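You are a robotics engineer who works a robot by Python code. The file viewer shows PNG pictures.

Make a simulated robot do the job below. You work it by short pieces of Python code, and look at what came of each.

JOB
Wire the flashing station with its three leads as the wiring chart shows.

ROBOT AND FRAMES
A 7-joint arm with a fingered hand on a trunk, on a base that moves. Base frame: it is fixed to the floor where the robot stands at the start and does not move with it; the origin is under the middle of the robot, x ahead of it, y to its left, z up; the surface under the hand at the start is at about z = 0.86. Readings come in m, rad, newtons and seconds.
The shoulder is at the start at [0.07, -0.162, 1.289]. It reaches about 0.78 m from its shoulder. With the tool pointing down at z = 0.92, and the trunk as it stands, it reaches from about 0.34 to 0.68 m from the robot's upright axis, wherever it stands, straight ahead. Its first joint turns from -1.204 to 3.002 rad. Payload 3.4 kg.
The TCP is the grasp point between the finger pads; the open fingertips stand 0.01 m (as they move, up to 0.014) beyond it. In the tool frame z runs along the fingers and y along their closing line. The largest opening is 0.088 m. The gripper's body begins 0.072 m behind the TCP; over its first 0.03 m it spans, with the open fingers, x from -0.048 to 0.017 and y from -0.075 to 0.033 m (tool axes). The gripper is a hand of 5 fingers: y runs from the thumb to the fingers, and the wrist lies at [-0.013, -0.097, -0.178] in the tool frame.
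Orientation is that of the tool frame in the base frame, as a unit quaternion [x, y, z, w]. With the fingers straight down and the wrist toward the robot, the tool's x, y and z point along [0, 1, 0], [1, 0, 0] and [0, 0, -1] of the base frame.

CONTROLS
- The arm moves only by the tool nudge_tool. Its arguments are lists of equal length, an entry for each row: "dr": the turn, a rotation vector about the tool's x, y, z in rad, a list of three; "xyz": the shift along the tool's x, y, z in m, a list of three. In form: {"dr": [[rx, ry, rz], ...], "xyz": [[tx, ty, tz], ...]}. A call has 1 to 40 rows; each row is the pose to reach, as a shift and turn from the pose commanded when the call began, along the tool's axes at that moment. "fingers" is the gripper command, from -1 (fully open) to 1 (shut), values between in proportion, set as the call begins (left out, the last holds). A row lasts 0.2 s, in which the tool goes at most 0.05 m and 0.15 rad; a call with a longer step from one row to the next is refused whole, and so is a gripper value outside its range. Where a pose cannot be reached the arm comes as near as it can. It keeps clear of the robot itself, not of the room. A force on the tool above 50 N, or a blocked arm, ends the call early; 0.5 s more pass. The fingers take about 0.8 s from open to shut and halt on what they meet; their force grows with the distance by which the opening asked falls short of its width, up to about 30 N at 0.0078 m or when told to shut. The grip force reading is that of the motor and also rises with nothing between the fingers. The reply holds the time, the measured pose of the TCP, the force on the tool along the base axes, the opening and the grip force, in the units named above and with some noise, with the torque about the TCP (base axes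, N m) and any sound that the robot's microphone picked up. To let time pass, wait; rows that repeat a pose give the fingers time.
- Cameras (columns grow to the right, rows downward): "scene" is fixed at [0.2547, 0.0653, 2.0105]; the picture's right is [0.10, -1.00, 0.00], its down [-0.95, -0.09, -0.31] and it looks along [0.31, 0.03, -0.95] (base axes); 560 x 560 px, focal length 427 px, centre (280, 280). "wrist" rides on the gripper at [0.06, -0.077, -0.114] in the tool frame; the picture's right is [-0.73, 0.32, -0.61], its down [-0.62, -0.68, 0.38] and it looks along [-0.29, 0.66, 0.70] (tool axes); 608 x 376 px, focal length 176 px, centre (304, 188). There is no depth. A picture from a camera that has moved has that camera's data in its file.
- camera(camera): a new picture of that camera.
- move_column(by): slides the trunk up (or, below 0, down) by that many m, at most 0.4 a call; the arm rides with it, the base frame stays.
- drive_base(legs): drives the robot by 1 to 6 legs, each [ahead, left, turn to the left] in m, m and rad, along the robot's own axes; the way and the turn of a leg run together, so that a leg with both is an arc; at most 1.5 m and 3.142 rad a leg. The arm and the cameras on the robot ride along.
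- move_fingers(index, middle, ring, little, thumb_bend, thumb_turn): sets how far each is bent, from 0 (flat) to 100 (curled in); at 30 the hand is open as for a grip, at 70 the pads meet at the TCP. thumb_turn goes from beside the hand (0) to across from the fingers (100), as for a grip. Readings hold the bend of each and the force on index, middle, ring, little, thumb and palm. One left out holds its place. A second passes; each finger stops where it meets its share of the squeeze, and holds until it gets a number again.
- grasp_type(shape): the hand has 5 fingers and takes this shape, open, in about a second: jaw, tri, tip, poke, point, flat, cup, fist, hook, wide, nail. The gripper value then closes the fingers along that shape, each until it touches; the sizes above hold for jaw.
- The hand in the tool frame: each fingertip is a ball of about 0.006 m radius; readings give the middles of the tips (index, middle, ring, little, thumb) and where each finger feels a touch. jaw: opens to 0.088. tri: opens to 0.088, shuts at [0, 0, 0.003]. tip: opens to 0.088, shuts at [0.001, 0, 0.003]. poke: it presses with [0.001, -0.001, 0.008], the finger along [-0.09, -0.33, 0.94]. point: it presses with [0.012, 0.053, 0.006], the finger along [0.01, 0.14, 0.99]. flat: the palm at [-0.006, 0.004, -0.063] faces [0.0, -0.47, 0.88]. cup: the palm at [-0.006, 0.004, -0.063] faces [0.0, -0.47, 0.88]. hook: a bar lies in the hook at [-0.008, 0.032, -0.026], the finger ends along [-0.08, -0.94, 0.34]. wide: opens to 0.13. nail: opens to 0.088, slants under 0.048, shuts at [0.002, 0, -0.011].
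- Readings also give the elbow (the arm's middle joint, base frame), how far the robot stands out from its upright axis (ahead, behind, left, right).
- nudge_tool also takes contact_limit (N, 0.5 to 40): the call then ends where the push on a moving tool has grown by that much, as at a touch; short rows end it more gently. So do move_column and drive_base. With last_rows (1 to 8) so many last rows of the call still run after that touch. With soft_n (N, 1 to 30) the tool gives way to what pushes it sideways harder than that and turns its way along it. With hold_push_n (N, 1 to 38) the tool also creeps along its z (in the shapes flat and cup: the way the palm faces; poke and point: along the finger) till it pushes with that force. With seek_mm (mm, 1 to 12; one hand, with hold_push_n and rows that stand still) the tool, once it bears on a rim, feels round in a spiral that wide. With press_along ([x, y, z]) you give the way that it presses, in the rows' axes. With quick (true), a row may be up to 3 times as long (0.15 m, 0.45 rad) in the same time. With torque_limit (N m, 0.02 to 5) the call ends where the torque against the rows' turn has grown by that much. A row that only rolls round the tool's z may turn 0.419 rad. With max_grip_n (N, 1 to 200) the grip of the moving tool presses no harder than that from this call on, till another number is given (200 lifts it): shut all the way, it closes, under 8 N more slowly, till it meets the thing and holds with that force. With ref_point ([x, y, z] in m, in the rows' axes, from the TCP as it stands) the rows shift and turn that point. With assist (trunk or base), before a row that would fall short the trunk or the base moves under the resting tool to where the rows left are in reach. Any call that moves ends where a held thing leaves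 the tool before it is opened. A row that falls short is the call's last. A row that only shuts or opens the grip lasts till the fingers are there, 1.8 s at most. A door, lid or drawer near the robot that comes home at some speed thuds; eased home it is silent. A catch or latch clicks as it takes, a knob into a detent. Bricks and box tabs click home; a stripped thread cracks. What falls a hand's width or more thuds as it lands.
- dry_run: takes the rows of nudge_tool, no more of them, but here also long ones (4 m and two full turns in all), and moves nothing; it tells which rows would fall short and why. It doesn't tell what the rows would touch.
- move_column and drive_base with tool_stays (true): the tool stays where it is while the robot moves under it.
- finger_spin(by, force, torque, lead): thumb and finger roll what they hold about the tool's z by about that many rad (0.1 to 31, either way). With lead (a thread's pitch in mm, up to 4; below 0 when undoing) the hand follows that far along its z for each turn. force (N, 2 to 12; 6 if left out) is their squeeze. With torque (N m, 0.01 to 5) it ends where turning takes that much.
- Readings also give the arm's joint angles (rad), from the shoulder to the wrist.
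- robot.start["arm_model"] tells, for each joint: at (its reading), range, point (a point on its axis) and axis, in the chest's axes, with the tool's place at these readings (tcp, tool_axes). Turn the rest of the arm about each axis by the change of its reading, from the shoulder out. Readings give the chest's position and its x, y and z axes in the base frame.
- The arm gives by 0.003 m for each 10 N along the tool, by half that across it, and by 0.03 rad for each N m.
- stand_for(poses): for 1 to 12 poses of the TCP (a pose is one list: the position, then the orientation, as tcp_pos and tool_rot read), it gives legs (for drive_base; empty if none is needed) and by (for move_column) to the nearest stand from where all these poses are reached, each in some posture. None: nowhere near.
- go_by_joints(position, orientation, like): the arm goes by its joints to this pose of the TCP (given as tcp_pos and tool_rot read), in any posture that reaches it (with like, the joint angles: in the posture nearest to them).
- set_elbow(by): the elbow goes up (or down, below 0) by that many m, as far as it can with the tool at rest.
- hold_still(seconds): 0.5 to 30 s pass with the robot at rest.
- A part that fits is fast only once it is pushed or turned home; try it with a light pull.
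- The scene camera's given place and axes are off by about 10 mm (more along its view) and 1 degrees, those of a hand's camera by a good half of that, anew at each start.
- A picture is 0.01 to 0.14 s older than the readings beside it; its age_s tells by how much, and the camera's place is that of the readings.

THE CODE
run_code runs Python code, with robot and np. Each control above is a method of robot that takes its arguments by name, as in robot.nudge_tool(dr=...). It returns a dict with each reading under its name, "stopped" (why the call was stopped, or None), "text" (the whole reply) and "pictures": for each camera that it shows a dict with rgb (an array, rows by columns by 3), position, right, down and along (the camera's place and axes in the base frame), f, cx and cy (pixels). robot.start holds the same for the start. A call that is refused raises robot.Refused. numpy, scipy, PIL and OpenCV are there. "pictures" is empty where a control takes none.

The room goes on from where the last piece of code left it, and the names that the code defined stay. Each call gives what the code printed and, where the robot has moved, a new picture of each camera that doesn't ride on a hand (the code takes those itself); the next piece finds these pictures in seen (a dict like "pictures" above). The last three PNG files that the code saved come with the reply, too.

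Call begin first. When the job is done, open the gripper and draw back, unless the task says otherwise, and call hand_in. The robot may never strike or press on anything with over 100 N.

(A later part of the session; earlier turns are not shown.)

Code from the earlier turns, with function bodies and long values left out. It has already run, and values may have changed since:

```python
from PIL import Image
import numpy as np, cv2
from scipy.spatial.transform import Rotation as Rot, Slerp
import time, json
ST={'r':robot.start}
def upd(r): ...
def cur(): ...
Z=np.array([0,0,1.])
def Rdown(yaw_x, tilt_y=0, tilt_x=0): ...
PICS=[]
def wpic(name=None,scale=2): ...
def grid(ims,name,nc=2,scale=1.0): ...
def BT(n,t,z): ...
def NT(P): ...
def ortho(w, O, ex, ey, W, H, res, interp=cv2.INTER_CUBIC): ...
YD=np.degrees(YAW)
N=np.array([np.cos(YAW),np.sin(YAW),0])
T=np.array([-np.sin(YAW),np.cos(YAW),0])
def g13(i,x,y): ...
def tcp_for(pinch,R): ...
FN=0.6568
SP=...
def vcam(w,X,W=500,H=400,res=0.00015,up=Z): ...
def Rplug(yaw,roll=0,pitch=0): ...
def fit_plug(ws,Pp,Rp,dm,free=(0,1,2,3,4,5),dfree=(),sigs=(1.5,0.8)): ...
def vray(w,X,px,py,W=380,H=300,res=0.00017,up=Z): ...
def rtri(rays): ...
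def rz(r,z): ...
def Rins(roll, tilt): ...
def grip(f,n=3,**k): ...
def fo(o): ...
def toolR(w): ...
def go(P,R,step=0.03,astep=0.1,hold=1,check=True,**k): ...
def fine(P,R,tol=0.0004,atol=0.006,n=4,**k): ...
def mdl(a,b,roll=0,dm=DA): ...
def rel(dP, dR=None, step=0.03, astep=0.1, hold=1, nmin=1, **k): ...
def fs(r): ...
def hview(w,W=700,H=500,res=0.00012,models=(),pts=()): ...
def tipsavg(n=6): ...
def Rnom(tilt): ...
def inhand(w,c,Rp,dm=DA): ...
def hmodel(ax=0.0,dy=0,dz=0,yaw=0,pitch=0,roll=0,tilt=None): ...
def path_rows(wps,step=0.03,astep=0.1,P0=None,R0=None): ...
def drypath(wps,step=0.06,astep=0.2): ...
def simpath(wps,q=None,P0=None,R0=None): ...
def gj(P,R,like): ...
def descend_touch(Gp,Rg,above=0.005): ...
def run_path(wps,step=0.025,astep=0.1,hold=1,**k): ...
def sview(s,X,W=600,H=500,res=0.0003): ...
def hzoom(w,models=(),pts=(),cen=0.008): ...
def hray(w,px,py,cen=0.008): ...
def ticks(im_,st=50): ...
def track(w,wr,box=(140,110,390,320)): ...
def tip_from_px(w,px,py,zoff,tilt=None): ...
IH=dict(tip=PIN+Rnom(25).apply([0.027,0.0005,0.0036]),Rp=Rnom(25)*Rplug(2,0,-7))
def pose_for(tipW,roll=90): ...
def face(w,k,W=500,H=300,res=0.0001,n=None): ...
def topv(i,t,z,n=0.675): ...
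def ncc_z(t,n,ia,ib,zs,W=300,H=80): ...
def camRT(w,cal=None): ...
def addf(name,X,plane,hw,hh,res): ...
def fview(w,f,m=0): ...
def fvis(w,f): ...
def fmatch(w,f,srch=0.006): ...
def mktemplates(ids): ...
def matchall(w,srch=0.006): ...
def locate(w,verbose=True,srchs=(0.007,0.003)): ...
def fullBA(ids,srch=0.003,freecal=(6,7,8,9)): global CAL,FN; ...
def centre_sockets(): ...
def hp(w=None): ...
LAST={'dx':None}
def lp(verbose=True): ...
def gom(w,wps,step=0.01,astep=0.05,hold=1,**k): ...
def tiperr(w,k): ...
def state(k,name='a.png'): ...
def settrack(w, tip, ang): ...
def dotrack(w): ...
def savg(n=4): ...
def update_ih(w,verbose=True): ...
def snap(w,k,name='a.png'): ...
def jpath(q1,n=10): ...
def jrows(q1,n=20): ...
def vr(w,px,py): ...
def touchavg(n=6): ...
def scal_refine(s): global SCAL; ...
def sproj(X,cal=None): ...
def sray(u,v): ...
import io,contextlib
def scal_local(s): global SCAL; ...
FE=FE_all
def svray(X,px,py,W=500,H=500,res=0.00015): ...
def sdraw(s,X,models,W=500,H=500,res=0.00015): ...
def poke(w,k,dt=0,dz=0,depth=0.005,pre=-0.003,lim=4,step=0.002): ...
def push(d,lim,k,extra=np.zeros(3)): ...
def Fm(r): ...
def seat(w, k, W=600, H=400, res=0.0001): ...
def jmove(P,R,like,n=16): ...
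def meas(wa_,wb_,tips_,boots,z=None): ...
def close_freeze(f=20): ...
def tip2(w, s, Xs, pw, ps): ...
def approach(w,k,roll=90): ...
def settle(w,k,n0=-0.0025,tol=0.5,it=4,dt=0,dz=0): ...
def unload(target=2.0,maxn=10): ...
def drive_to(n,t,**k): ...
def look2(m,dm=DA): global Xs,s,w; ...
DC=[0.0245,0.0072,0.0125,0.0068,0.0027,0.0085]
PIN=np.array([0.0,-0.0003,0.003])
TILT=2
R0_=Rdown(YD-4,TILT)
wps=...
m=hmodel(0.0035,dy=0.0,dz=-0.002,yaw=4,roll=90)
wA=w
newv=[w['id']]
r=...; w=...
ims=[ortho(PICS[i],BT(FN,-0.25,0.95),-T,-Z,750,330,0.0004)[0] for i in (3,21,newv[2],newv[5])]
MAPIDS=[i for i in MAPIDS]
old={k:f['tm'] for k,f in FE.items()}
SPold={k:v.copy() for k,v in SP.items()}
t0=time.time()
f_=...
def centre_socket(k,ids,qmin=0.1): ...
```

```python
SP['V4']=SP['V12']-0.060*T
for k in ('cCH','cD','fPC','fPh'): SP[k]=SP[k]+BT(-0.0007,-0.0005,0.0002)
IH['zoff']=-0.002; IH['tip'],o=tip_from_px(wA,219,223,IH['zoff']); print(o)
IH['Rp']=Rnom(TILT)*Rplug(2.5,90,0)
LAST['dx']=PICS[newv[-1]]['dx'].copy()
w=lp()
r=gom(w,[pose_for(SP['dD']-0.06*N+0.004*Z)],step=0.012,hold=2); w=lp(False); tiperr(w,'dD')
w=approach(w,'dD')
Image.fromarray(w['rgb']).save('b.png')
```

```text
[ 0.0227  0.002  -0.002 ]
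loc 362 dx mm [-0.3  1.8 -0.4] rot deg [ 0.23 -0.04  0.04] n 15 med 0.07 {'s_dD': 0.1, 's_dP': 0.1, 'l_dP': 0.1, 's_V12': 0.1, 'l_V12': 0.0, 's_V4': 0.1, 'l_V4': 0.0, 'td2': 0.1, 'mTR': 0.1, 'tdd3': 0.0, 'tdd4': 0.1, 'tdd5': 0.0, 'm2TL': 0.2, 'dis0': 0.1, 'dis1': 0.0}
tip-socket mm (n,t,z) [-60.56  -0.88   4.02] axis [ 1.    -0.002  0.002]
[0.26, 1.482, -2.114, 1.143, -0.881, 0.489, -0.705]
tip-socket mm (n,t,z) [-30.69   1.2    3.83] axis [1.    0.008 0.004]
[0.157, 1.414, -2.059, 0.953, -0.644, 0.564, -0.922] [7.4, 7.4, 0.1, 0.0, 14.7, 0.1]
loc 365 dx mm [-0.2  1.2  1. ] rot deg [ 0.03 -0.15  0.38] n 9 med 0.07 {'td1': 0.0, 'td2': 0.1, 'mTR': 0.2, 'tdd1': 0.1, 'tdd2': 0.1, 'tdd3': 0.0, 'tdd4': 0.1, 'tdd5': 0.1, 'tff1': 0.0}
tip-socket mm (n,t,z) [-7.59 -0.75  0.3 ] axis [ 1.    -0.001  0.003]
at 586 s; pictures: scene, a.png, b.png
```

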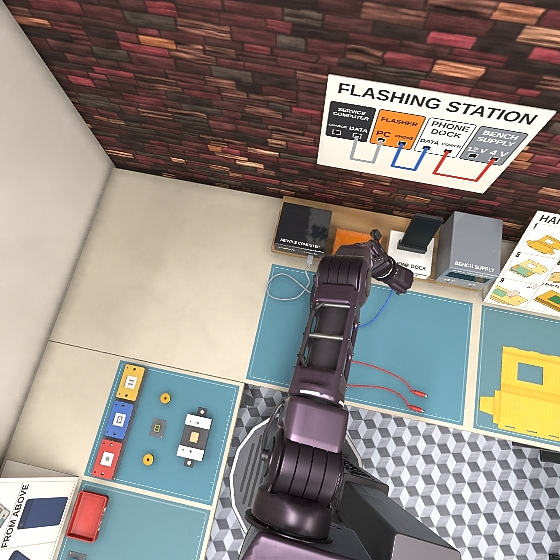

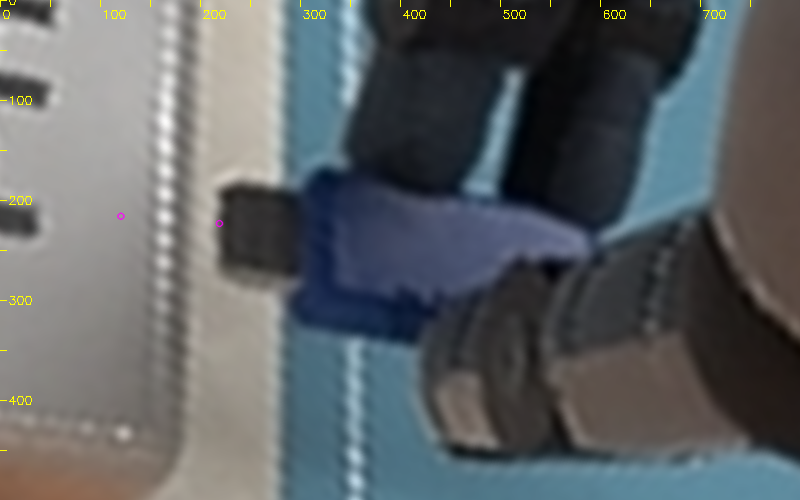

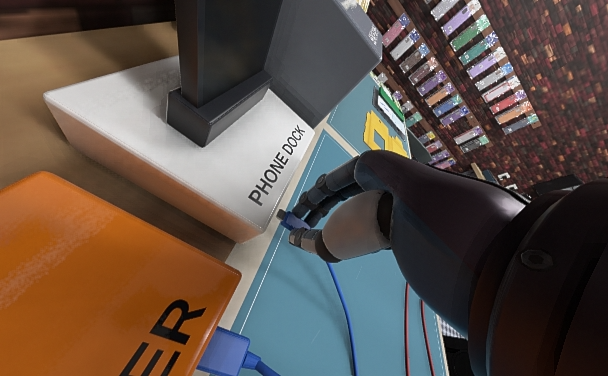

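```python
IH['tip'],o=tip_from_px(w,219,230,IH['zoff']); print(o); tiperr(w,'dD')
w=settle(w,'dD',tol=0.35,it=5)
w,e,r=poke(w,'dD',pre=None,depth=0.004,lim=3,step=0.0015); snap(w,'dD'); print([l for l in r['text'].split('\n') if 'heard' in l])
```

```text
[ 0.0227  0.0026 -0.002 ]
tip-socket mm (n,t,z) [-7.6  -0.13  0.3 ] axis [ 1.    -0.001  0.003]
tip-socket mm (n,t,z) [-1.69  0.2  -0.27] axis [ 1.    -0.002  0.001]
STOPPED stopped in row 5: the force on the tool changed by as much a [-1.5, -0.5, -0.5]
tip-socket mm (n,t,z) [ 1.55 -1.53 -0.9 ] axis [ 1.    -0.005 -0.001]
force [-1.4285 -0.6778 -0.5   ] [7.2, 7.8, 0.0, 0.0, 15.2, 0.0] []
[]
at 589 s; pictures: scene, a.png
```

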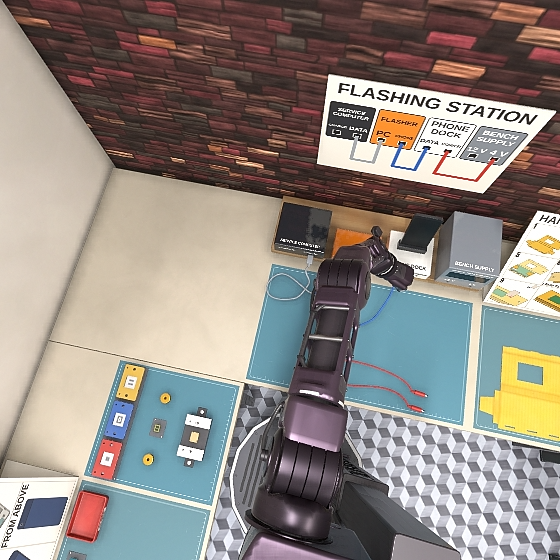

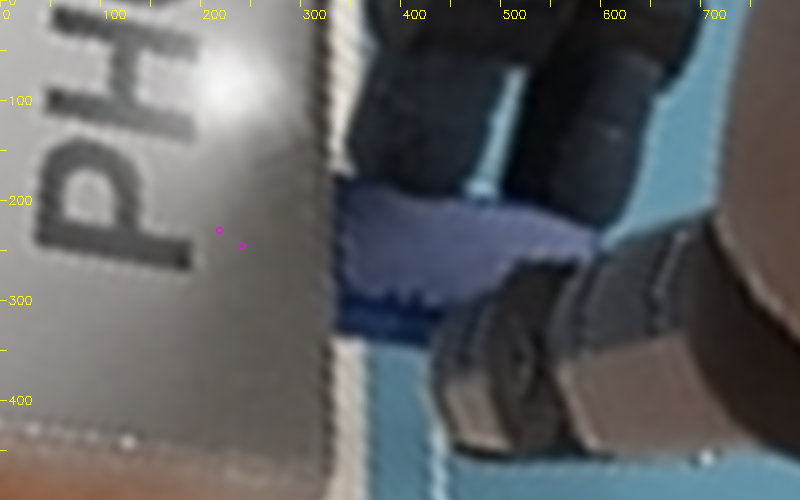

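```python
r=rel(0.001*T+0.0006*Z,step=0.001,hold=2,contact_limit=4); w=lp(False); tiperr(w,'dD'); print(Fm(r))
w,r=push(0.005,7,'dD')
```

```text
tip-socket mm (n,t,z) [ 1.78 -1.08 -0.78] axis [ 1.    -0.006 -0.001]
[-3.3404 -0.4475 -0.02  ]
F [-8.9 -1.2  0.2] [8.2, 8.1, 0.1, 0.1, 14.8, 0.0] [[0.0073, 0.0054, 0.0026], [-0.0087, 0.0057, 0.0035], None, None, [-0.0018, -0.007, 0.0021]] []
tip-socket mm (n,t,z) [ 3.03 -0.48 -0.71] axis [ 1.    -0.008 -0.005]
at 591 s; pictures: scene, a.png
```

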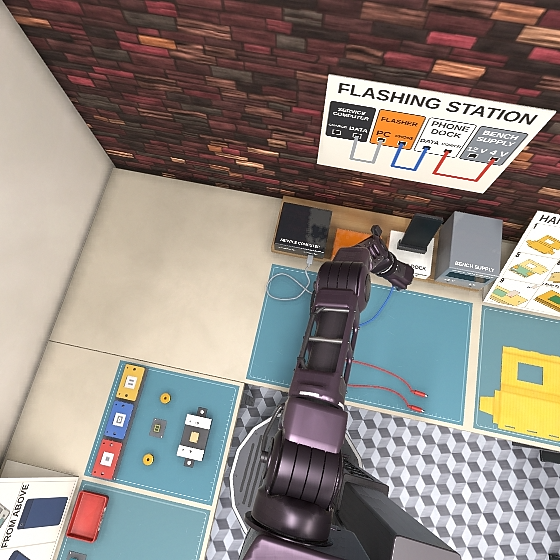

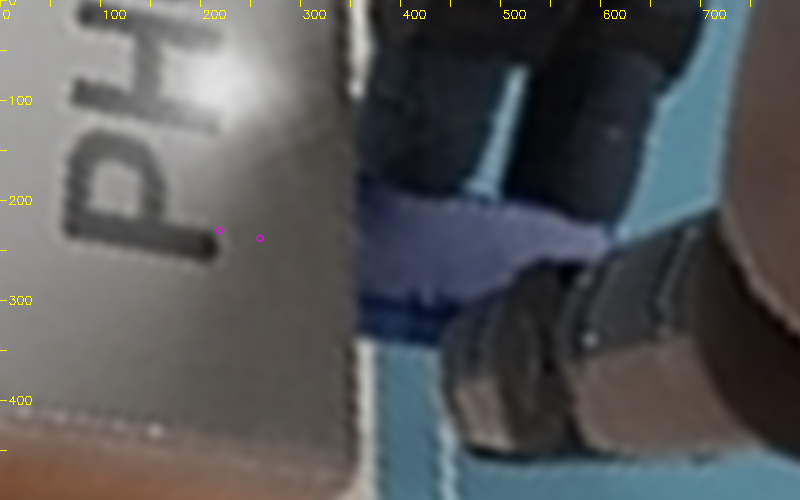

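```python
w,r=push(0.004,5,'dD')
```

```text
F [-9.3 -1.7  1.7] [7.2, 7.8, 0.0, 0.0, 14.2, 0.1] [[0.0066, 0.0038, 0.0029], [-0.0083, 0.0071, 0.0024], None, None, [-0.0051, -0.0057, 0.0017]] []
tip-socket mm (n,t,z) [ 6.8  -0.18 -0.08] axis [ 1.    -0.008 -0.004]
at 593 s; pictures: scene, a.png
```

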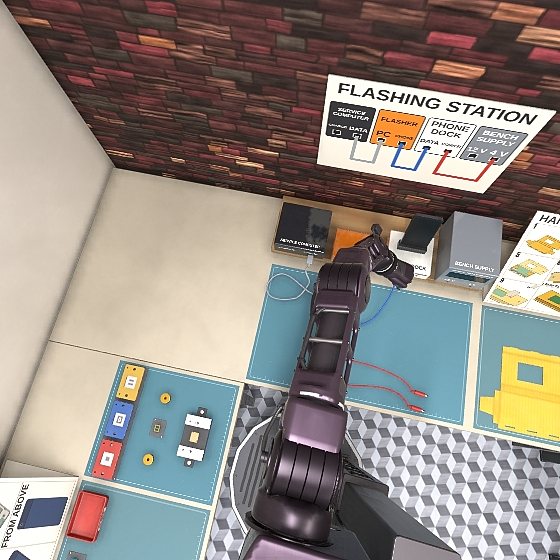

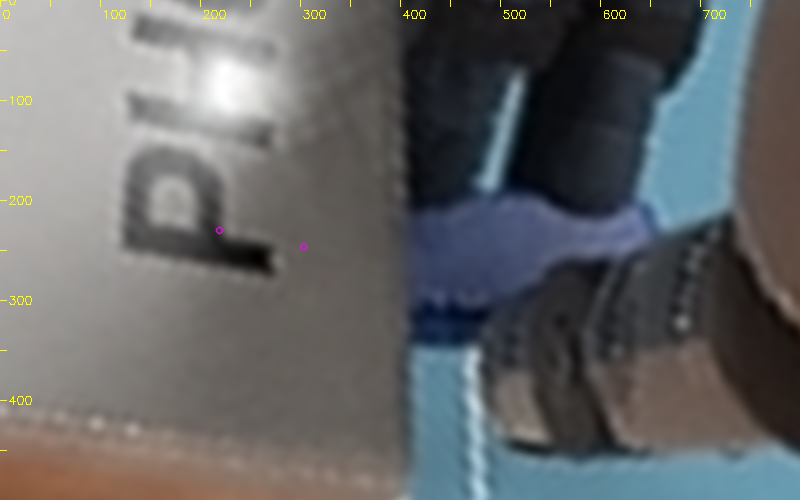

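```python
ims=[]
for k in range(3):
    r=rel(-0.004*N,step=0.001,hold=2,contact_limit=14); print(Fm(r).round(1),r['finger forces'],r['touch'])
    w=lp(False); tiperr(w,'dD'); ims.append(ticks(hzoom(w,pts=[SP['dD']]))[:450,150:750])
r=rel(-0.02*N,step=0.004,hold=2); w=lp(False); tiperr(w,'dD'); ims.append(ticks(hzoom(w,pts=[SP['dD']]))[:450,150:750])
grid(ims,'a.png',2)
```

```text
[-3.9 -1.   0.1] [7.0, 7.6, 0.0, 0.1, 14.2, 0.0] [[0.0073, 0.0047, 0.0026], [-0.0085, 0.0065, 0.0026], None, None, [-0.0033, -0.0057, 0.0015]]
tip-socket mm (n,t,z) [ 5.55 -0.45 -0.32] axis [ 1.    -0.005 -0.002]
[-0.3 -0.2  0.2] [6.0, 9.1, 0.0, 0.1, 13.6, 0.0] [[0.0087, 0.0054, 0.0078], [-0.0066, 0.0091, 0.0041], None, None, [-0.0028, -0.0036, 0.0029]]
tip-socket mm (n,t,z) [ 3.56 -0.18  0.26] axis [ 1.    -0.005 -0.001]
[ 0.1  0.4 -0.6] [5.9, 9.1, 0.1, 0.1, 13.6, 0.0] [[0.0093, 0.0049, 0.008], [-0.0063, 0.0092, 0.0036], None, None, [-0.0029, -0.0039, 0.0029]]
tip-socket mm (n,t,z) [-1.25  1.21  0.33] axis [ 1.    -0.002  0.   ]
tip-socket mm (n,t,z) [-20.47   0.83  -0.2 ] axis [ 1.    -0.001  0.004]
at 599 s; pictures: scene, a.png
```

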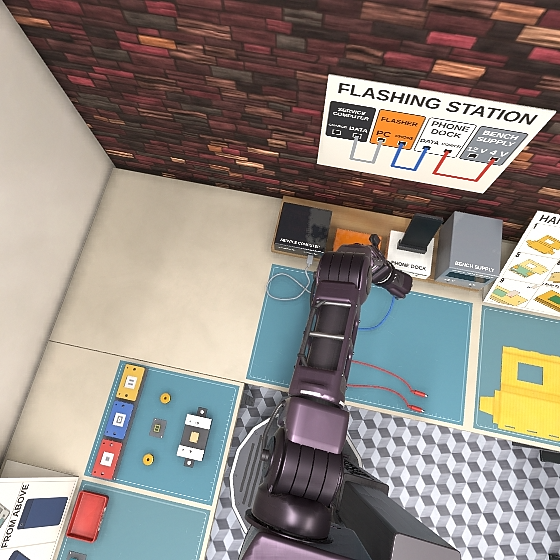

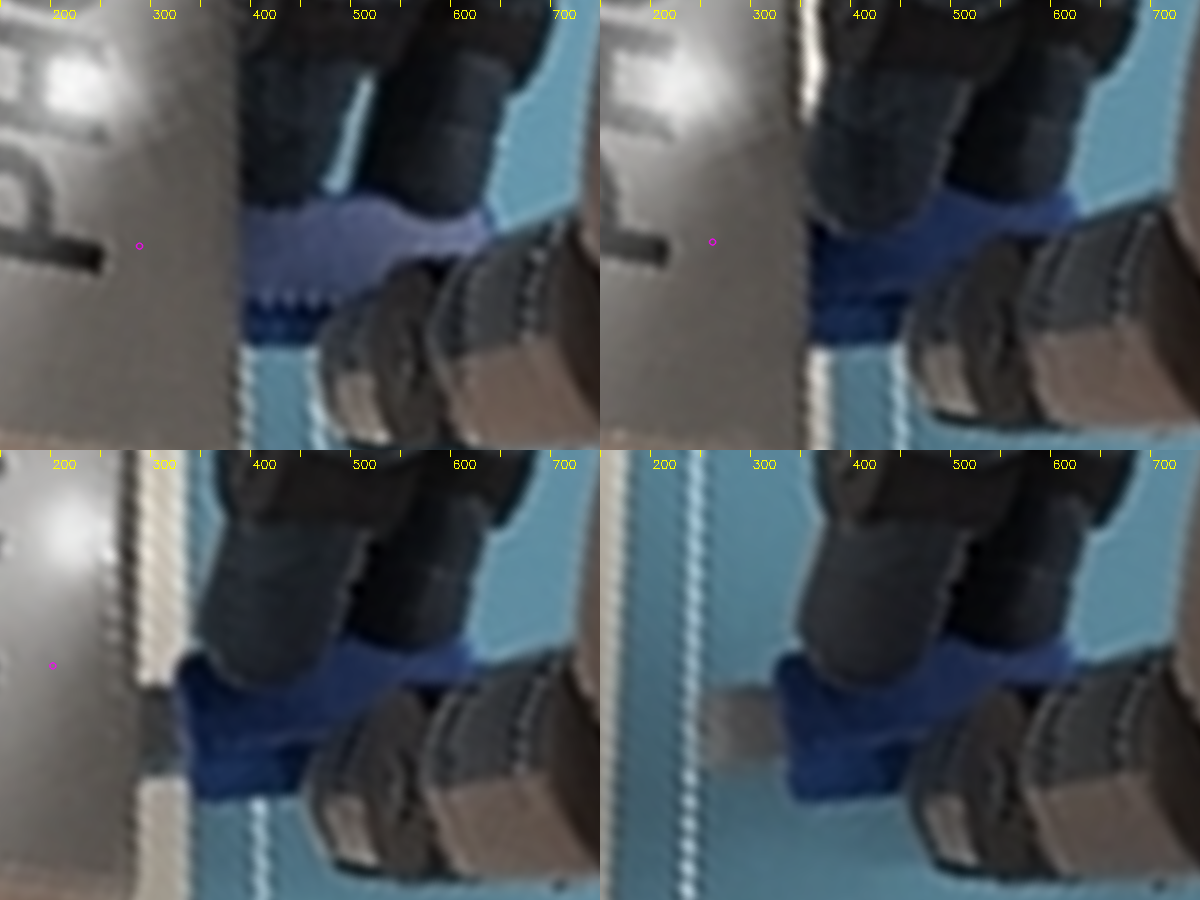

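```python
r=rel(-0.045*N-0.025*Z,step=0.005); print(r['finger forces'])
r=rel(-0.02*Z,step=0.002,hold=0,contact_limit=2); w=wpic(); Pset,Rset=hp(w); print(NT(Pset))
r=grip(fo(0.026),n=3)
r=rel(0.014*Z,step=0.005); w1=wpic()
Xc=Pset+Rset.apply(PIN); Xc[2]=0.8635
Image.fromarray(ticks(vcam(w1,Xc,700,500,0.0001))).save('a.png')
```

```text
[5.8, 9.1, 0.0, 0.1, 13.6, 0.0]
STOPPED stopped in row 8: the force on the tool changed by as much as was asked; the commanded pos [0.1, -0.5, 0.7]
[ 0.566  -0.1263  0.8746]
at 606 s; pictures: scene, a.png
```

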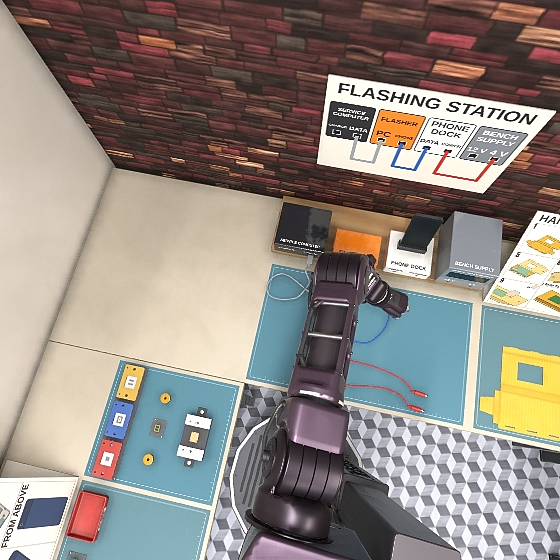

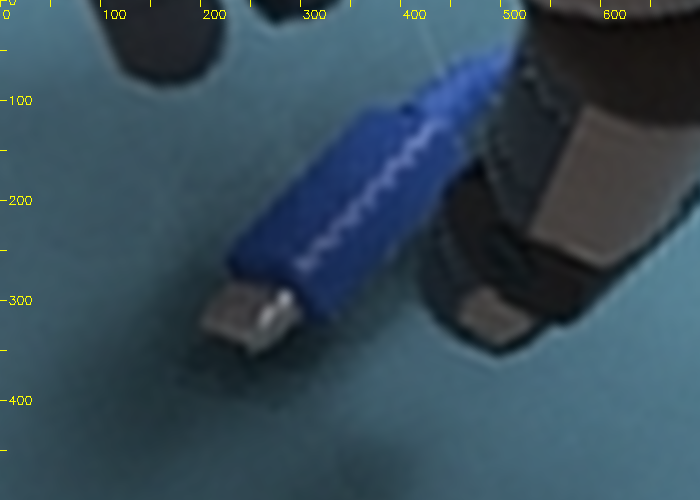

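```python
r=rel(0.035*Z-0.03*T); w2=wpic()
r=go(BT(0.52,-0.09,0.91),Rdown(YD,0,10)); w3=wpic()
r=go(BT(0.55,-0.17,0.91),Rdown(YD,20,-10)); w4=wpic()
for w_ in (w1,w2,w3,w4): print(NT(camRT(w_)[0]-Xc))
grid([ticks(vcam(w_,Xc,500,350,0.00015)) for w_ in (w2,w3,w4)],'a.png',3)
```

```text
[0.0593 0.0721 0.1365]
[0.0611 0.0436 0.1709]
[0.0145 0.089  0.1661]
[0.0056 0.046  0.1573]
at 610 s; pictures: scene, a.png
```

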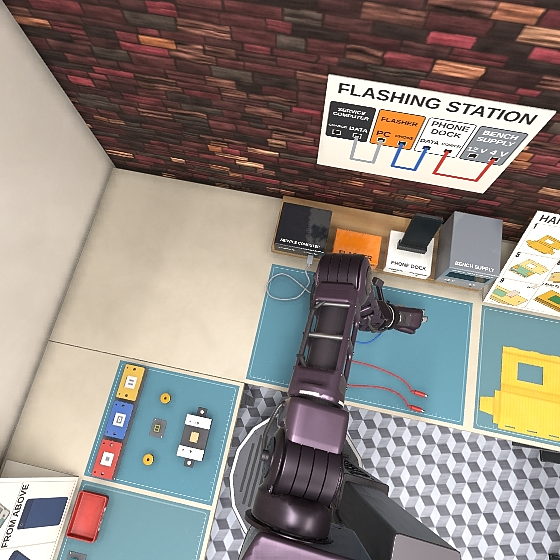

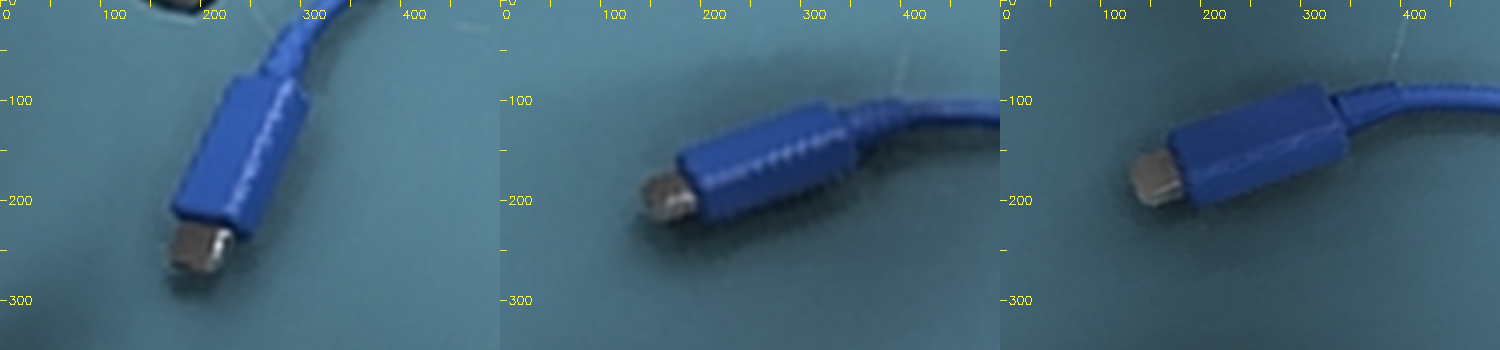

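```python
a,e=rtri([vr(w2,190,270),vr(w3,143,200),vr(w4,130,185)]); b,e2=rtri([vr(w2,303,27),vr(w3,398,110),vr(w4,396,96)]); print(NT(a),NT(b),e,e2,np.linalg.norm(a-b))
a,b,yawp=meas(w3,w4,[(143,200),(130,185)],[(398,110),(396,96)],0.866)
dirp=np.array([np.cos(np.radians(yawp)),np.sin(np.radians(yawp)),0]); left=np.cross(Z,dirp)
Gp=a-dirp*0.0225; Gp[2]=0.8668; TILT=2; Rg0=Rdown(yawp,TILT); Rg=Rot.from_rotvec(dirp*np.radians(5))*Rg0
r=go(tcp_for(Gp+0.025*Z,Rg),Rg); r=go(tcp_for(Gp+0.012*Z,Rg),Rg)
w=descend_touch(Gp,Rg); i0=hzoom(w); fs(ST['r'])
Image.fromarray(ticks(i0)).save('a.png')
```

```text
[ 0.5833 -0.1253  0.8627] [ 0.5421 -0.1337  0.8653] [0.0009 0.001  0.0016] [0.0007 0.0011 0.0015] 0.04210851937064526
tri [ 0.5835 -0.1281  0.857 ] [ 0.5401 -0.1389  0.8544] [0.0011 0.0011] [0.0005 0.0005] 0.04483152639012053
[ 0.5831 -0.1244  0.866 ] [ 0.5426 -0.1334  0.866 ] 0.041592199430233075 yaw 5.61941347838241
STOPPED stopped in row 9: the force on the tool changed by as much as was asked; the commanded pos [0.4, 0.4, 1.3]
pinch cam [ 0.5611 -0.1287  0.8678] tcp [ 0.5619 -0.1301  0.8689] want [ 0.5612 -0.1293  0.8668]
{'opening': 0.0252, 'grip_force': 0.1, 'finger forces': [0.5, 0.1, 0.1, 0.1, 0.0, 0.1], 'contact_force': [0.4, 0.4, 1.3], 'mean force': None} [0.0065, 0.0193, 0.0026] [-0.0007, -0.0203, 0.0028] [('touch', [[0.0039, 0.0204, 0.0087], None, None, None, None])]
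at 616 s; pictures: scene, a.png
```

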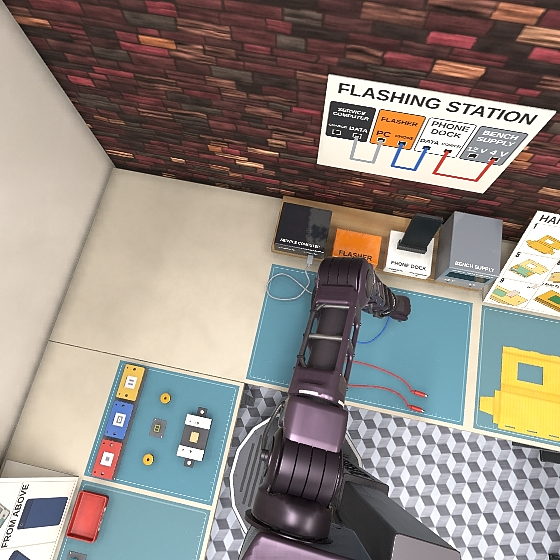

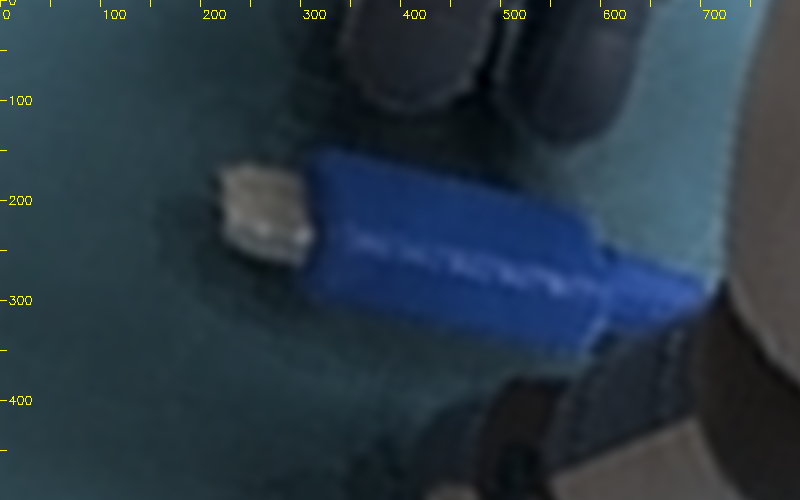

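```python
r=rel(-0.0008*dirp)
r=upd(robot.nudge_tool(dr=[[0,0,0]]*8,xyz=[[0,0,0]]*8,hold_push_n=1.5,fingers=1,max_grip_n=3)); fs(r); print(r['fingertips']); w=wpic(); P,R=hp(w); print(NT(P+R.apply(PIN)))
Image.fromarray(ticks(hzoom(w))).save('a.png')
```

```text
{'opening': 0.0093, 'grip_force': 2.9, 'finger forces': [2.9, 2.3, 0.0, 0.0, 3.5, 0.0], 'contact_force': [0.0, 0.1, 2.4], 'mean force': [0.04, -0.08, 1.24]} [0.0075, 0.0103, 0.0038] [-0.0001, -0.0099, 0.0032] [('touch', [[0.006, 0.008, 0.006], [-0.0086, 0.0074, 0.0045], None, None, [0.0007, -0.0075, 0.0046]])]
[[0.0075, 0.0103, 0.0038], [-0.0067, 0.0108, 0.0022], [-0.0211, -0.0052, -0.051], [-0.0308, -0.0069, -0.0553], [-0.0001, -0.0099, 0.0032]]
[ 0.56   -0.1285  0.8659]
at 619 s; pictures: scene, a.png
```

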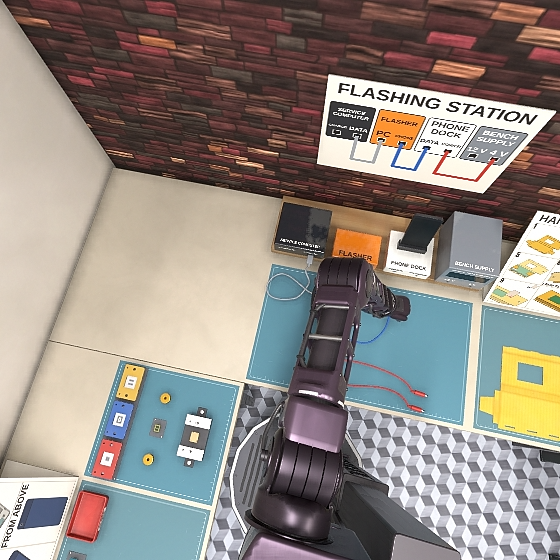

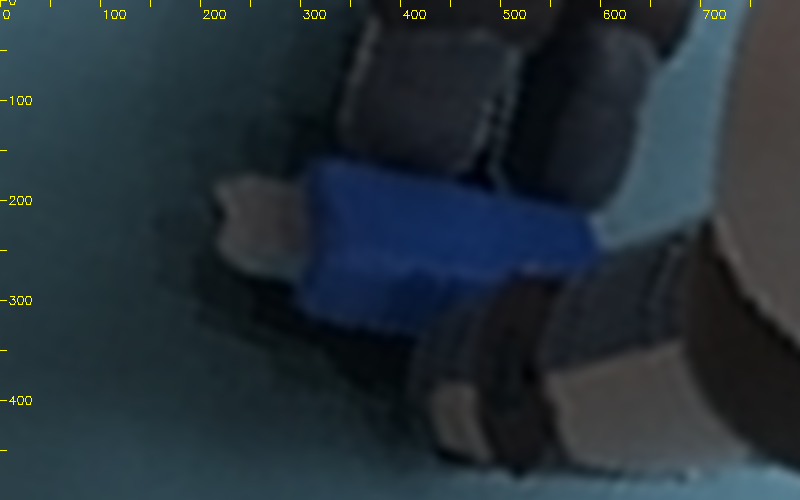

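```python
P,R=hp(); rv=R.inv().apply(-dirp*np.radians(5.5))
r=upd(robot.nudge_tool(dr=[list(map(float,rv*min(1,(i+1)/6))) for i in range(12)],xyz=[[0,0,0]]*12,hold_push_n=7)); fs(r); w=wpic(); P,R=hp(w); print(NT(P+R.apply(PIN))); i0=hzoom(w)
r=upd(robot.nudge_tool(dr=[[0,0,0]]*5,xyz=[[0,0,0]]*5,hold_push_n=7,fingers=1,max_grip_n=12)); fs(r); wtab=wpic(); i1=hzoom(wtab); P,R=hp(wtab); print(NT(P+R.apply(PIN)))
r=rel(0.005*Z,step=0.002); fs(r); i2=hzoom(wpic())
r=grip(1,n=4,max_grip_n=28); fs(r)
r=upd(robot.move_fingers(little=100)); fs(r)
tv=touchavg(6); print(tv*1000,ST['r']['fingertips']); i3=hzoom(wpic())
grid([ticks(i)[:450] for i in (i0,i1,i2,i3)],'a.png',2,0.8)
```

```text
{'opening': 0.0094, 'grip_force': 3.5, 'finger forces': [1.4, 2.0, 0.1, 0.1, 9.3, 0.0], 'contact_force': [-0.1, 2.0, 7.1], 'mean force': [-0.05, 1.54, 7.32]} [0.0075, 0.0103, 0.0038] [0.0, -0.0125, 0.0029] [('touch', [[0.0071, 0.0067, 0.0033], [-0.0088, 0.0076, 0.003], None, None, [0.0032, -0.0108, 0.0083]])]
[ 0.5608 -0.1292  0.8662]
{'opening': 0.0095, 'grip_force': 12.0, 'finger forces': [4.8, 4.7, 0.0, 0.0, 16.2, 0.0], 'contact_force': [-0.6, 2.9, 6.2], 'mean force': [-0.72, 2.45, 6.89]} [0.0084, 0.0095, 0.0032] [-0.0004, -0.0117, 0.0026] [('touch', [[0.0065, 0.0059, 0.0022], [-0.0068, 0.0062, 0.0021], None, None, [0.0022, -0.0095, 0.0061]])]
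[ 0.5599 -0.128   0.8654]
{'opening': 0.0095, 'grip_force': 12.1, 'finger forces': [5.1, 5.1, 0.0, 0.0, 10.3, 0.0], 'contact_force': [0.1, -0.6, -1.1], 'mean force': None} [0.0084, 0.0095, 0.0032] [0.0, -0.0102, 0.0016] [('touch', [[0.0083, 0.0057, 0.0023], [-0.0071, 0.0056, 0.0015], None, None, [-0.0005, -0.0071, 0.0034]])]
{'opening': 0.0065, 'grip_force': 28.3, 'finger forces': [13.2, 12.2, 0.0, 0.0, 25.6, 0.0], 'contact_force': [-0.2, -1.1, -0.1], 'mean force': [0.24, -0.06, -0.12]} [0.0095, 0.0082, 0.0029] [-0.0004, -0.0101, 0.0019] [('touch', [[0.0096, 0.005, 0.002], [-0.0092, 0.0073, 0.0017], None, None, [0.0003, -0.0061, 0.0027]])]
{'opening': 0.0054, 'grip_force': 27.1, 'finger forces': [14.0, 13.0, 0.0, 0.1, 26.9, 0.0], 'contact_force': [-0.3, -1.1, -0.4], 'mean force': [0.0, 0.19, -0.42]} [0.0095, 0.0082, 0.0029] [-0.0002, -0.01, 0.0017] [('touch', [[0.0091, 0.0059, 0.0025], [-0.0088, 0.0071, 0.001], None, None, [0.0001, -0.0057, 0.0031]])]
[[ 9.1833  5.9167  1.9833]
 [-9.2     6.8667  1.9333]
 [ 0.0667 -5.7167  2.95  ]] [[0.0095, 0.0082, 0.0029], [-0.0086, 0.0105, 0.0031], [-0.0212, -0.0036, -0.0553], [-0.0293, -0.0079, -0.0568], [-0.0002, -0.01, 0.0017]]
at 629 s; pictures: scene, a.png
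```

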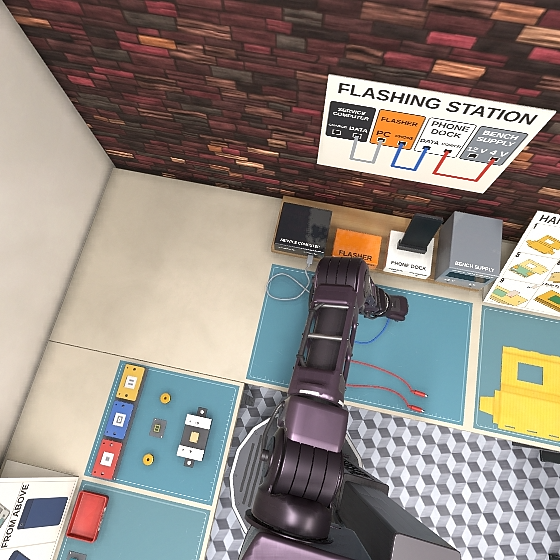

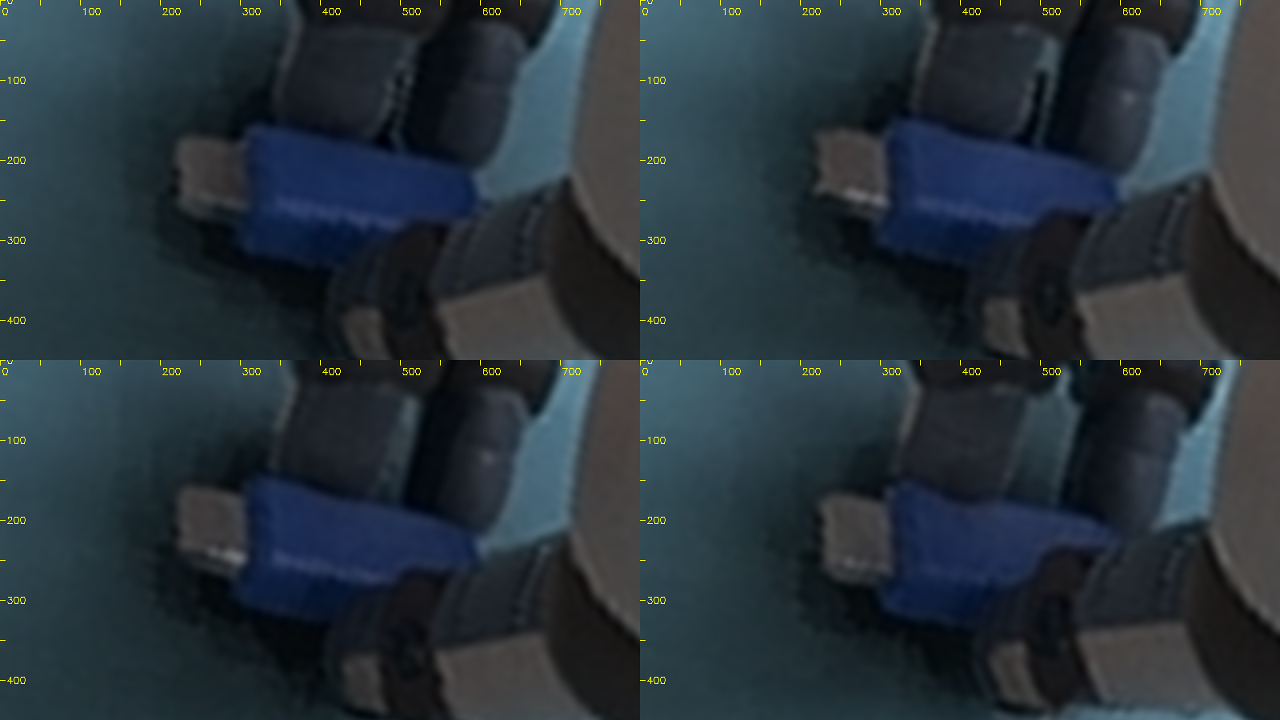

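```python
IH['tip']=PIN+Rnom(TILT).apply([0.0225,0.001,-0.001]); IH['Rp']=Rnom(TILT)*Rplug(2,90,0)
w=lp(False); r=gom(w,[(hp(w)[0]+0.03*Z,hp(w)[1]),pose_for(SP['dD']-0.03*N)],step=0.006,hold=2); w=lp(False)
r=gom(w,[pose_for(SP['dD']-0.013*N)],step=0.005,hold=2,contact_limit=3); print(r['finger forces'],r['touch']); w=lp(); tiperr(w,'dD')
DC=[0.0245,0.0072,0.0118,0.0068,0.0026,0.0083]
def crop(i): return i[110:380,170:650]
ims=[crop(ticks(hzoom(w))),crop(ticks(hzoom(PICS[365])))]
for ro in (90,100,110): ims.append(crop(hzoom(w,[inhand(w,*hmodel(0.0033,dy=0.0,dz=-0.001,yaw=3,roll=ro),DC)])))
ims.append(crop(hzoom(PICS[365],[inhand(PICS[365],*hmodel(0.0035,dy=0.0015,dz=-0.002,yaw=2.5,roll=90),DC)])))
grid(ims,'a.png',3)
```

```text
[14.0, 12.8, 0.1, 0.0, 26.9, 0.0] [[0.0088, 0.0055, 0.0015], [-0.0091, 0.0074, 0.0014], None, None, [0.0003, -0.0061, 0.0035]]
loc 408 dx mm [0.5 1.  0.3] rot deg [0.21 0.12 0.27] n 12 med 0.07 {'tf3': 0.2, 'td0': 0.1, 'td1': 0.0, 'td2': 0.1, 'mTR': 0.1, 'tdd0': 0.1, 'tdd1': 0.1, 'tdd2': 0.0, 'tdd3': 0.0, 'tdd4': 0.0, 'tdd5': 0.1, 'tff1': 0.2}
tip-socket mm (n,t,z) [-12.66   0.89   0.19] axis [ 1.    -0.001 -0.007]
at 634 s; pictures: scene, a.png
```

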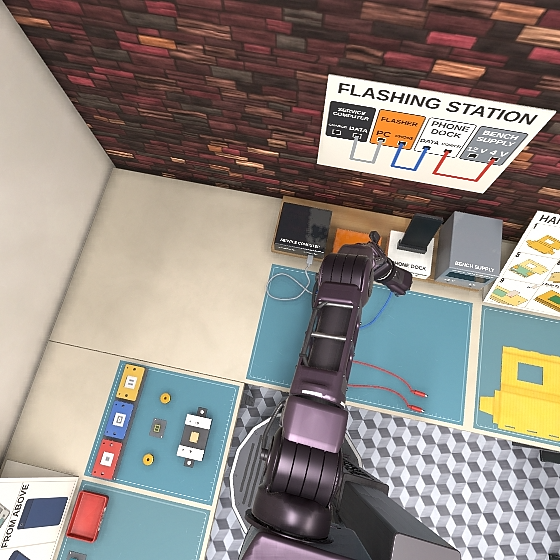

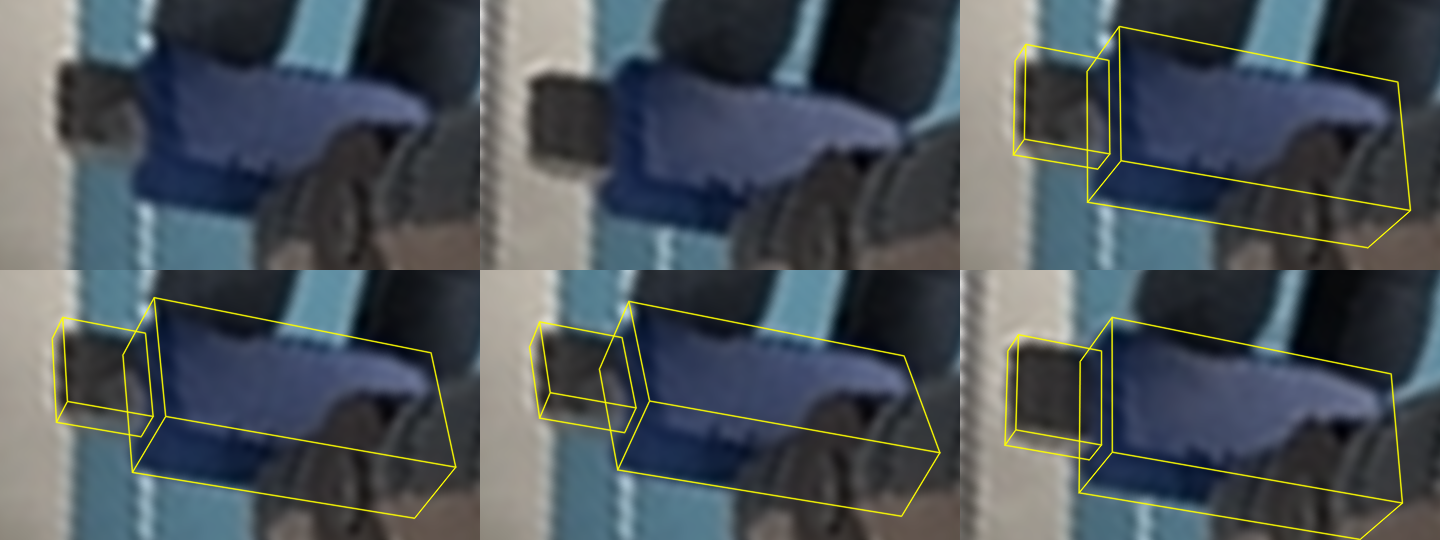

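```python
IH['zoff']=-0.001; IH['tip'],o=tip_from_px(w,227,217,IH['zoff']); print(o); IH['Rp']=Rnom(TILT)*Rplug(2.5,94,0)
r=gom(w,[pose_for(SP['dD']-0.006*N)],step=0.003,astep=0.02,hold=2,contact_limit=3); w=lp(False); tiperr(w,'dD')
w=settle(w,'dD',n0=-0.0015,tol=0.35,it=5); wpre=w
w,e,r=poke(w,'dD',pre=None,depth=0.004,lim=3,step=0.001)
grid([crop(ticks(hzoom(wpre))),crop(ticks(hzoom(w)))],'a.png',2)
```

```text
[ 0.0224  0.0019 -0.001 ]
tip-socket mm (n,t,z) [-4.54 -0.31 -0.3 ] axis [ 1.    -0.004  0.016]
tip-socket mm (n,t,z) [-2.02 -0.09 -0.73] axis [ 1.    -0.003  0.025]
tip-socket mm (n,t,z) [-1.51 -0.34  0.06] axis [ 1.    -0.003  0.03 ]
tip-socket mm (n,t,z) [1.51 0.81 0.3 ] axis [ 1.    -0.005  0.008]
force [-2.608  -0.2575  0.6   ] [13.7, 13.3, 0.1, 0.0, 27.3, 0.1] []
at 639 s; pictures: scene, a.png
```

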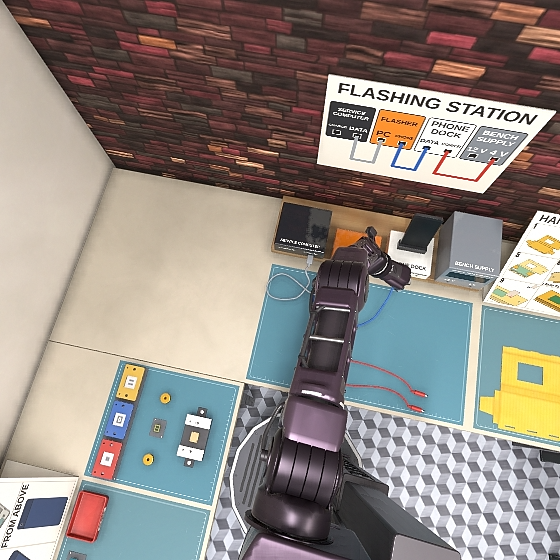

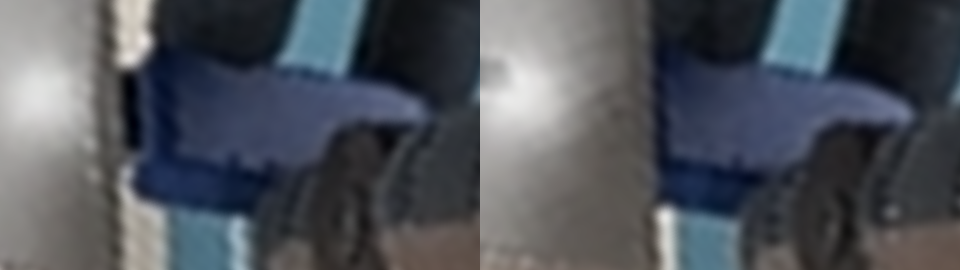

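```python
def probe(w,k,dt,dz,lim=3,depth=0.004,back=0.003):
    P,R=hp(w); e=NT(P+R.apply(IH['tip'])-SP[k])
    if e[0]>-0.001: r=rel(-(e[0]+back+0.001)*N,step=0.002,hold=1); w=lp(False)
    with contextlib.redirect_stdout(io.StringIO()): w=settle(w,k,n0=-0.002,tol=0.35,it=5,dt=dt,dz=dz)
    return poke(w,k,dt=dt,dz=dz,pre=None,depth=depth,lim=lim,step=0.001)
w,e,r=probe(w,'dD',0,0.005); i0=crop(ticks(hzoom(w)))
w,e,r=probe(w,'dD',0,0.0); i1=crop(ticks(hzoom(w)))
grid([i0,i1],'a.png',2)
```

```text
STOPPED stopped in row 7: the force on the tool changed by as much a [-2.7, -0.4, -0.1]
tip-socket mm (n,t,z) [ 0.95 -0.18  4.84] axis [ 1.    -0.004  0.006]
force [-2.6318 -0.7238 -0.1   ] [13.7, 13.4, 0.0, 0.0, 27.2, 0.0] []
STOPPED stopped in row 8: the force on the tool changed by as much a [-1.9, 0.2, 0.1]
tip-socket mm (n,t,z) [ 1.64 -0.17  0.44] axis [ 1.    -0.004  0.006]
force [-1.9102 -0.0314  0.1   ] [13.7, 13.4, 0.0, 0.0, 27.3, 0.1] []
at 651 s; pictures: scene, a.png
```

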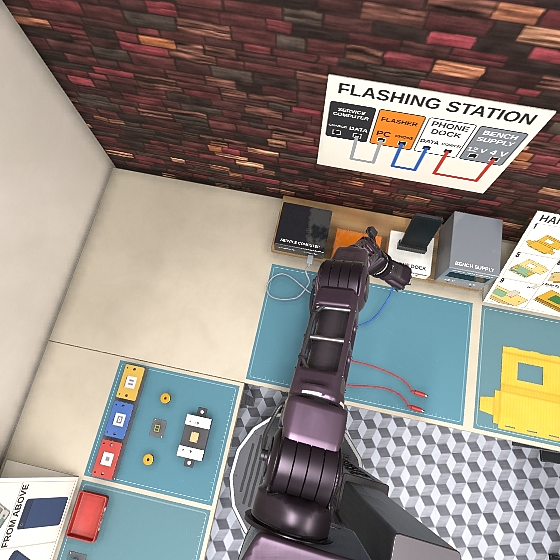

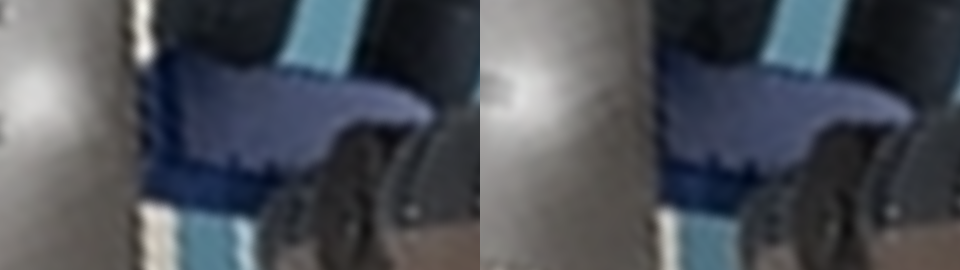

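```python
res_=[]
for dt_,dz_ in ((0,0.0014),(0,0.0026),(0,-0.0008),(0,-0.002)):
    w,e,r=probe(w,'dD',dt_,dz_); res_.append((e.round(2),Fm(r).round(1)))
```

```text
STOPPED stopped in row 7: the force on the tool changed by as much a [-2.5, 0.1, -0.1]
tip-socket mm (n,t,z) [ 1.61 -0.42  1.08] axis [ 1.    -0.004  0.007]
force [-2.4937 -0.2032 -0.1   ] [13.2, 13.3, 0.0, 0.1, 27.2, 0.0] []
STOPPED stopped in row 7: the force on the tool changed by as much a [-2.4, 0.6, 0.4]
tip-socket mm (n,t,z) [ 1.6  -0.08  1.61] axis [ 1.    -0.003  0.006]
force [-2.455   0.3052  0.4   ] [13.7, 13.2, 0.0, 0.0, 26.8, 0.1] []
STOPPED stopped in row 7: the force on the tool changed by as much a [-1.6, -0.2, 0.5]
tip-socket mm (n,t,z) [ 1.43 -0.21  0.35] axis [ 1.    -0.003  0.006]
force [-1.564  -0.3921  0.5   ] [13.5, 13.4, 0.0, 0.0, 27.0, 0.0] []
STOPPED stopped in row 7: the force on the tool changed by as much a [-2.4, -0.1, -0.5]
tip-socket mm (n,t,z) [ 1.05 -0.71 -3.07] axis [ 1.    -0.007  0.005]
force [-2.3703 -0.3897 -0.5   ] [13.3, 13.4, 0.1, 0.0, 27.2, 0.0] []
at 670 s; pictures: scene
```

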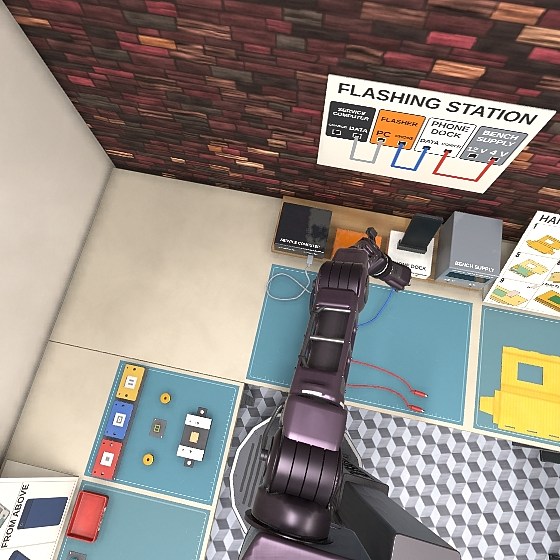

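```python
w,e,r=probe(w,'dD',0.0004,0.0007)
ims=[crop(ticks(hzoom(w)))]
for k in range(2):
    w,r=push(0.004,7 if k==0 else 5,'dD'); ims.append(crop(ticks(hzoom(w)))); print([l for l in r['text'].split('\n') if 'heard' in l])
grid(ims,'a.png',3)
```

```text
STOPPED stopped in row 8: the force on the tool changed by as much a [-1.8, 0.0, 0.2]
tip-socket mm (n,t,z) [1.63 1.15 0.71] axis [ 1.    -0.003  0.006]
force [-1.7868 -0.2178  0.2   ] [13.4, 13.5, 0.0, 0.0, 27.1, 0.1] []
F [-6.7 -1.1  0.3] [13.3, 14.2, 0.0, 0.0, 27.0, 0.1] [[0.0088, 0.0059, 0.0019], [-0.0091, 0.007, 0.0032], None, None, [-0.0005, -0.0064, 0.0017]] []
tip-socket mm (n,t,z) [2.98 1.06 0.91] axis [ 1.    -0.006  0.002]
[]
F [-8.7 -2.5  0.9] [12.8, 14.9, 0.0, 0.1, 26.3, 0.0] [[0.0092, 0.0051, 0.0024], [-0.0099, 0.0083, 0.0031], None, None, [-0.0028, -0.0067, 0.002]] []
tip-socket mm (n,t,z) [ 5.57 -0.48  0.25] axis [ 1.    -0.012  0.001]
[]
at 678 s; pictures: scene, a.png
```

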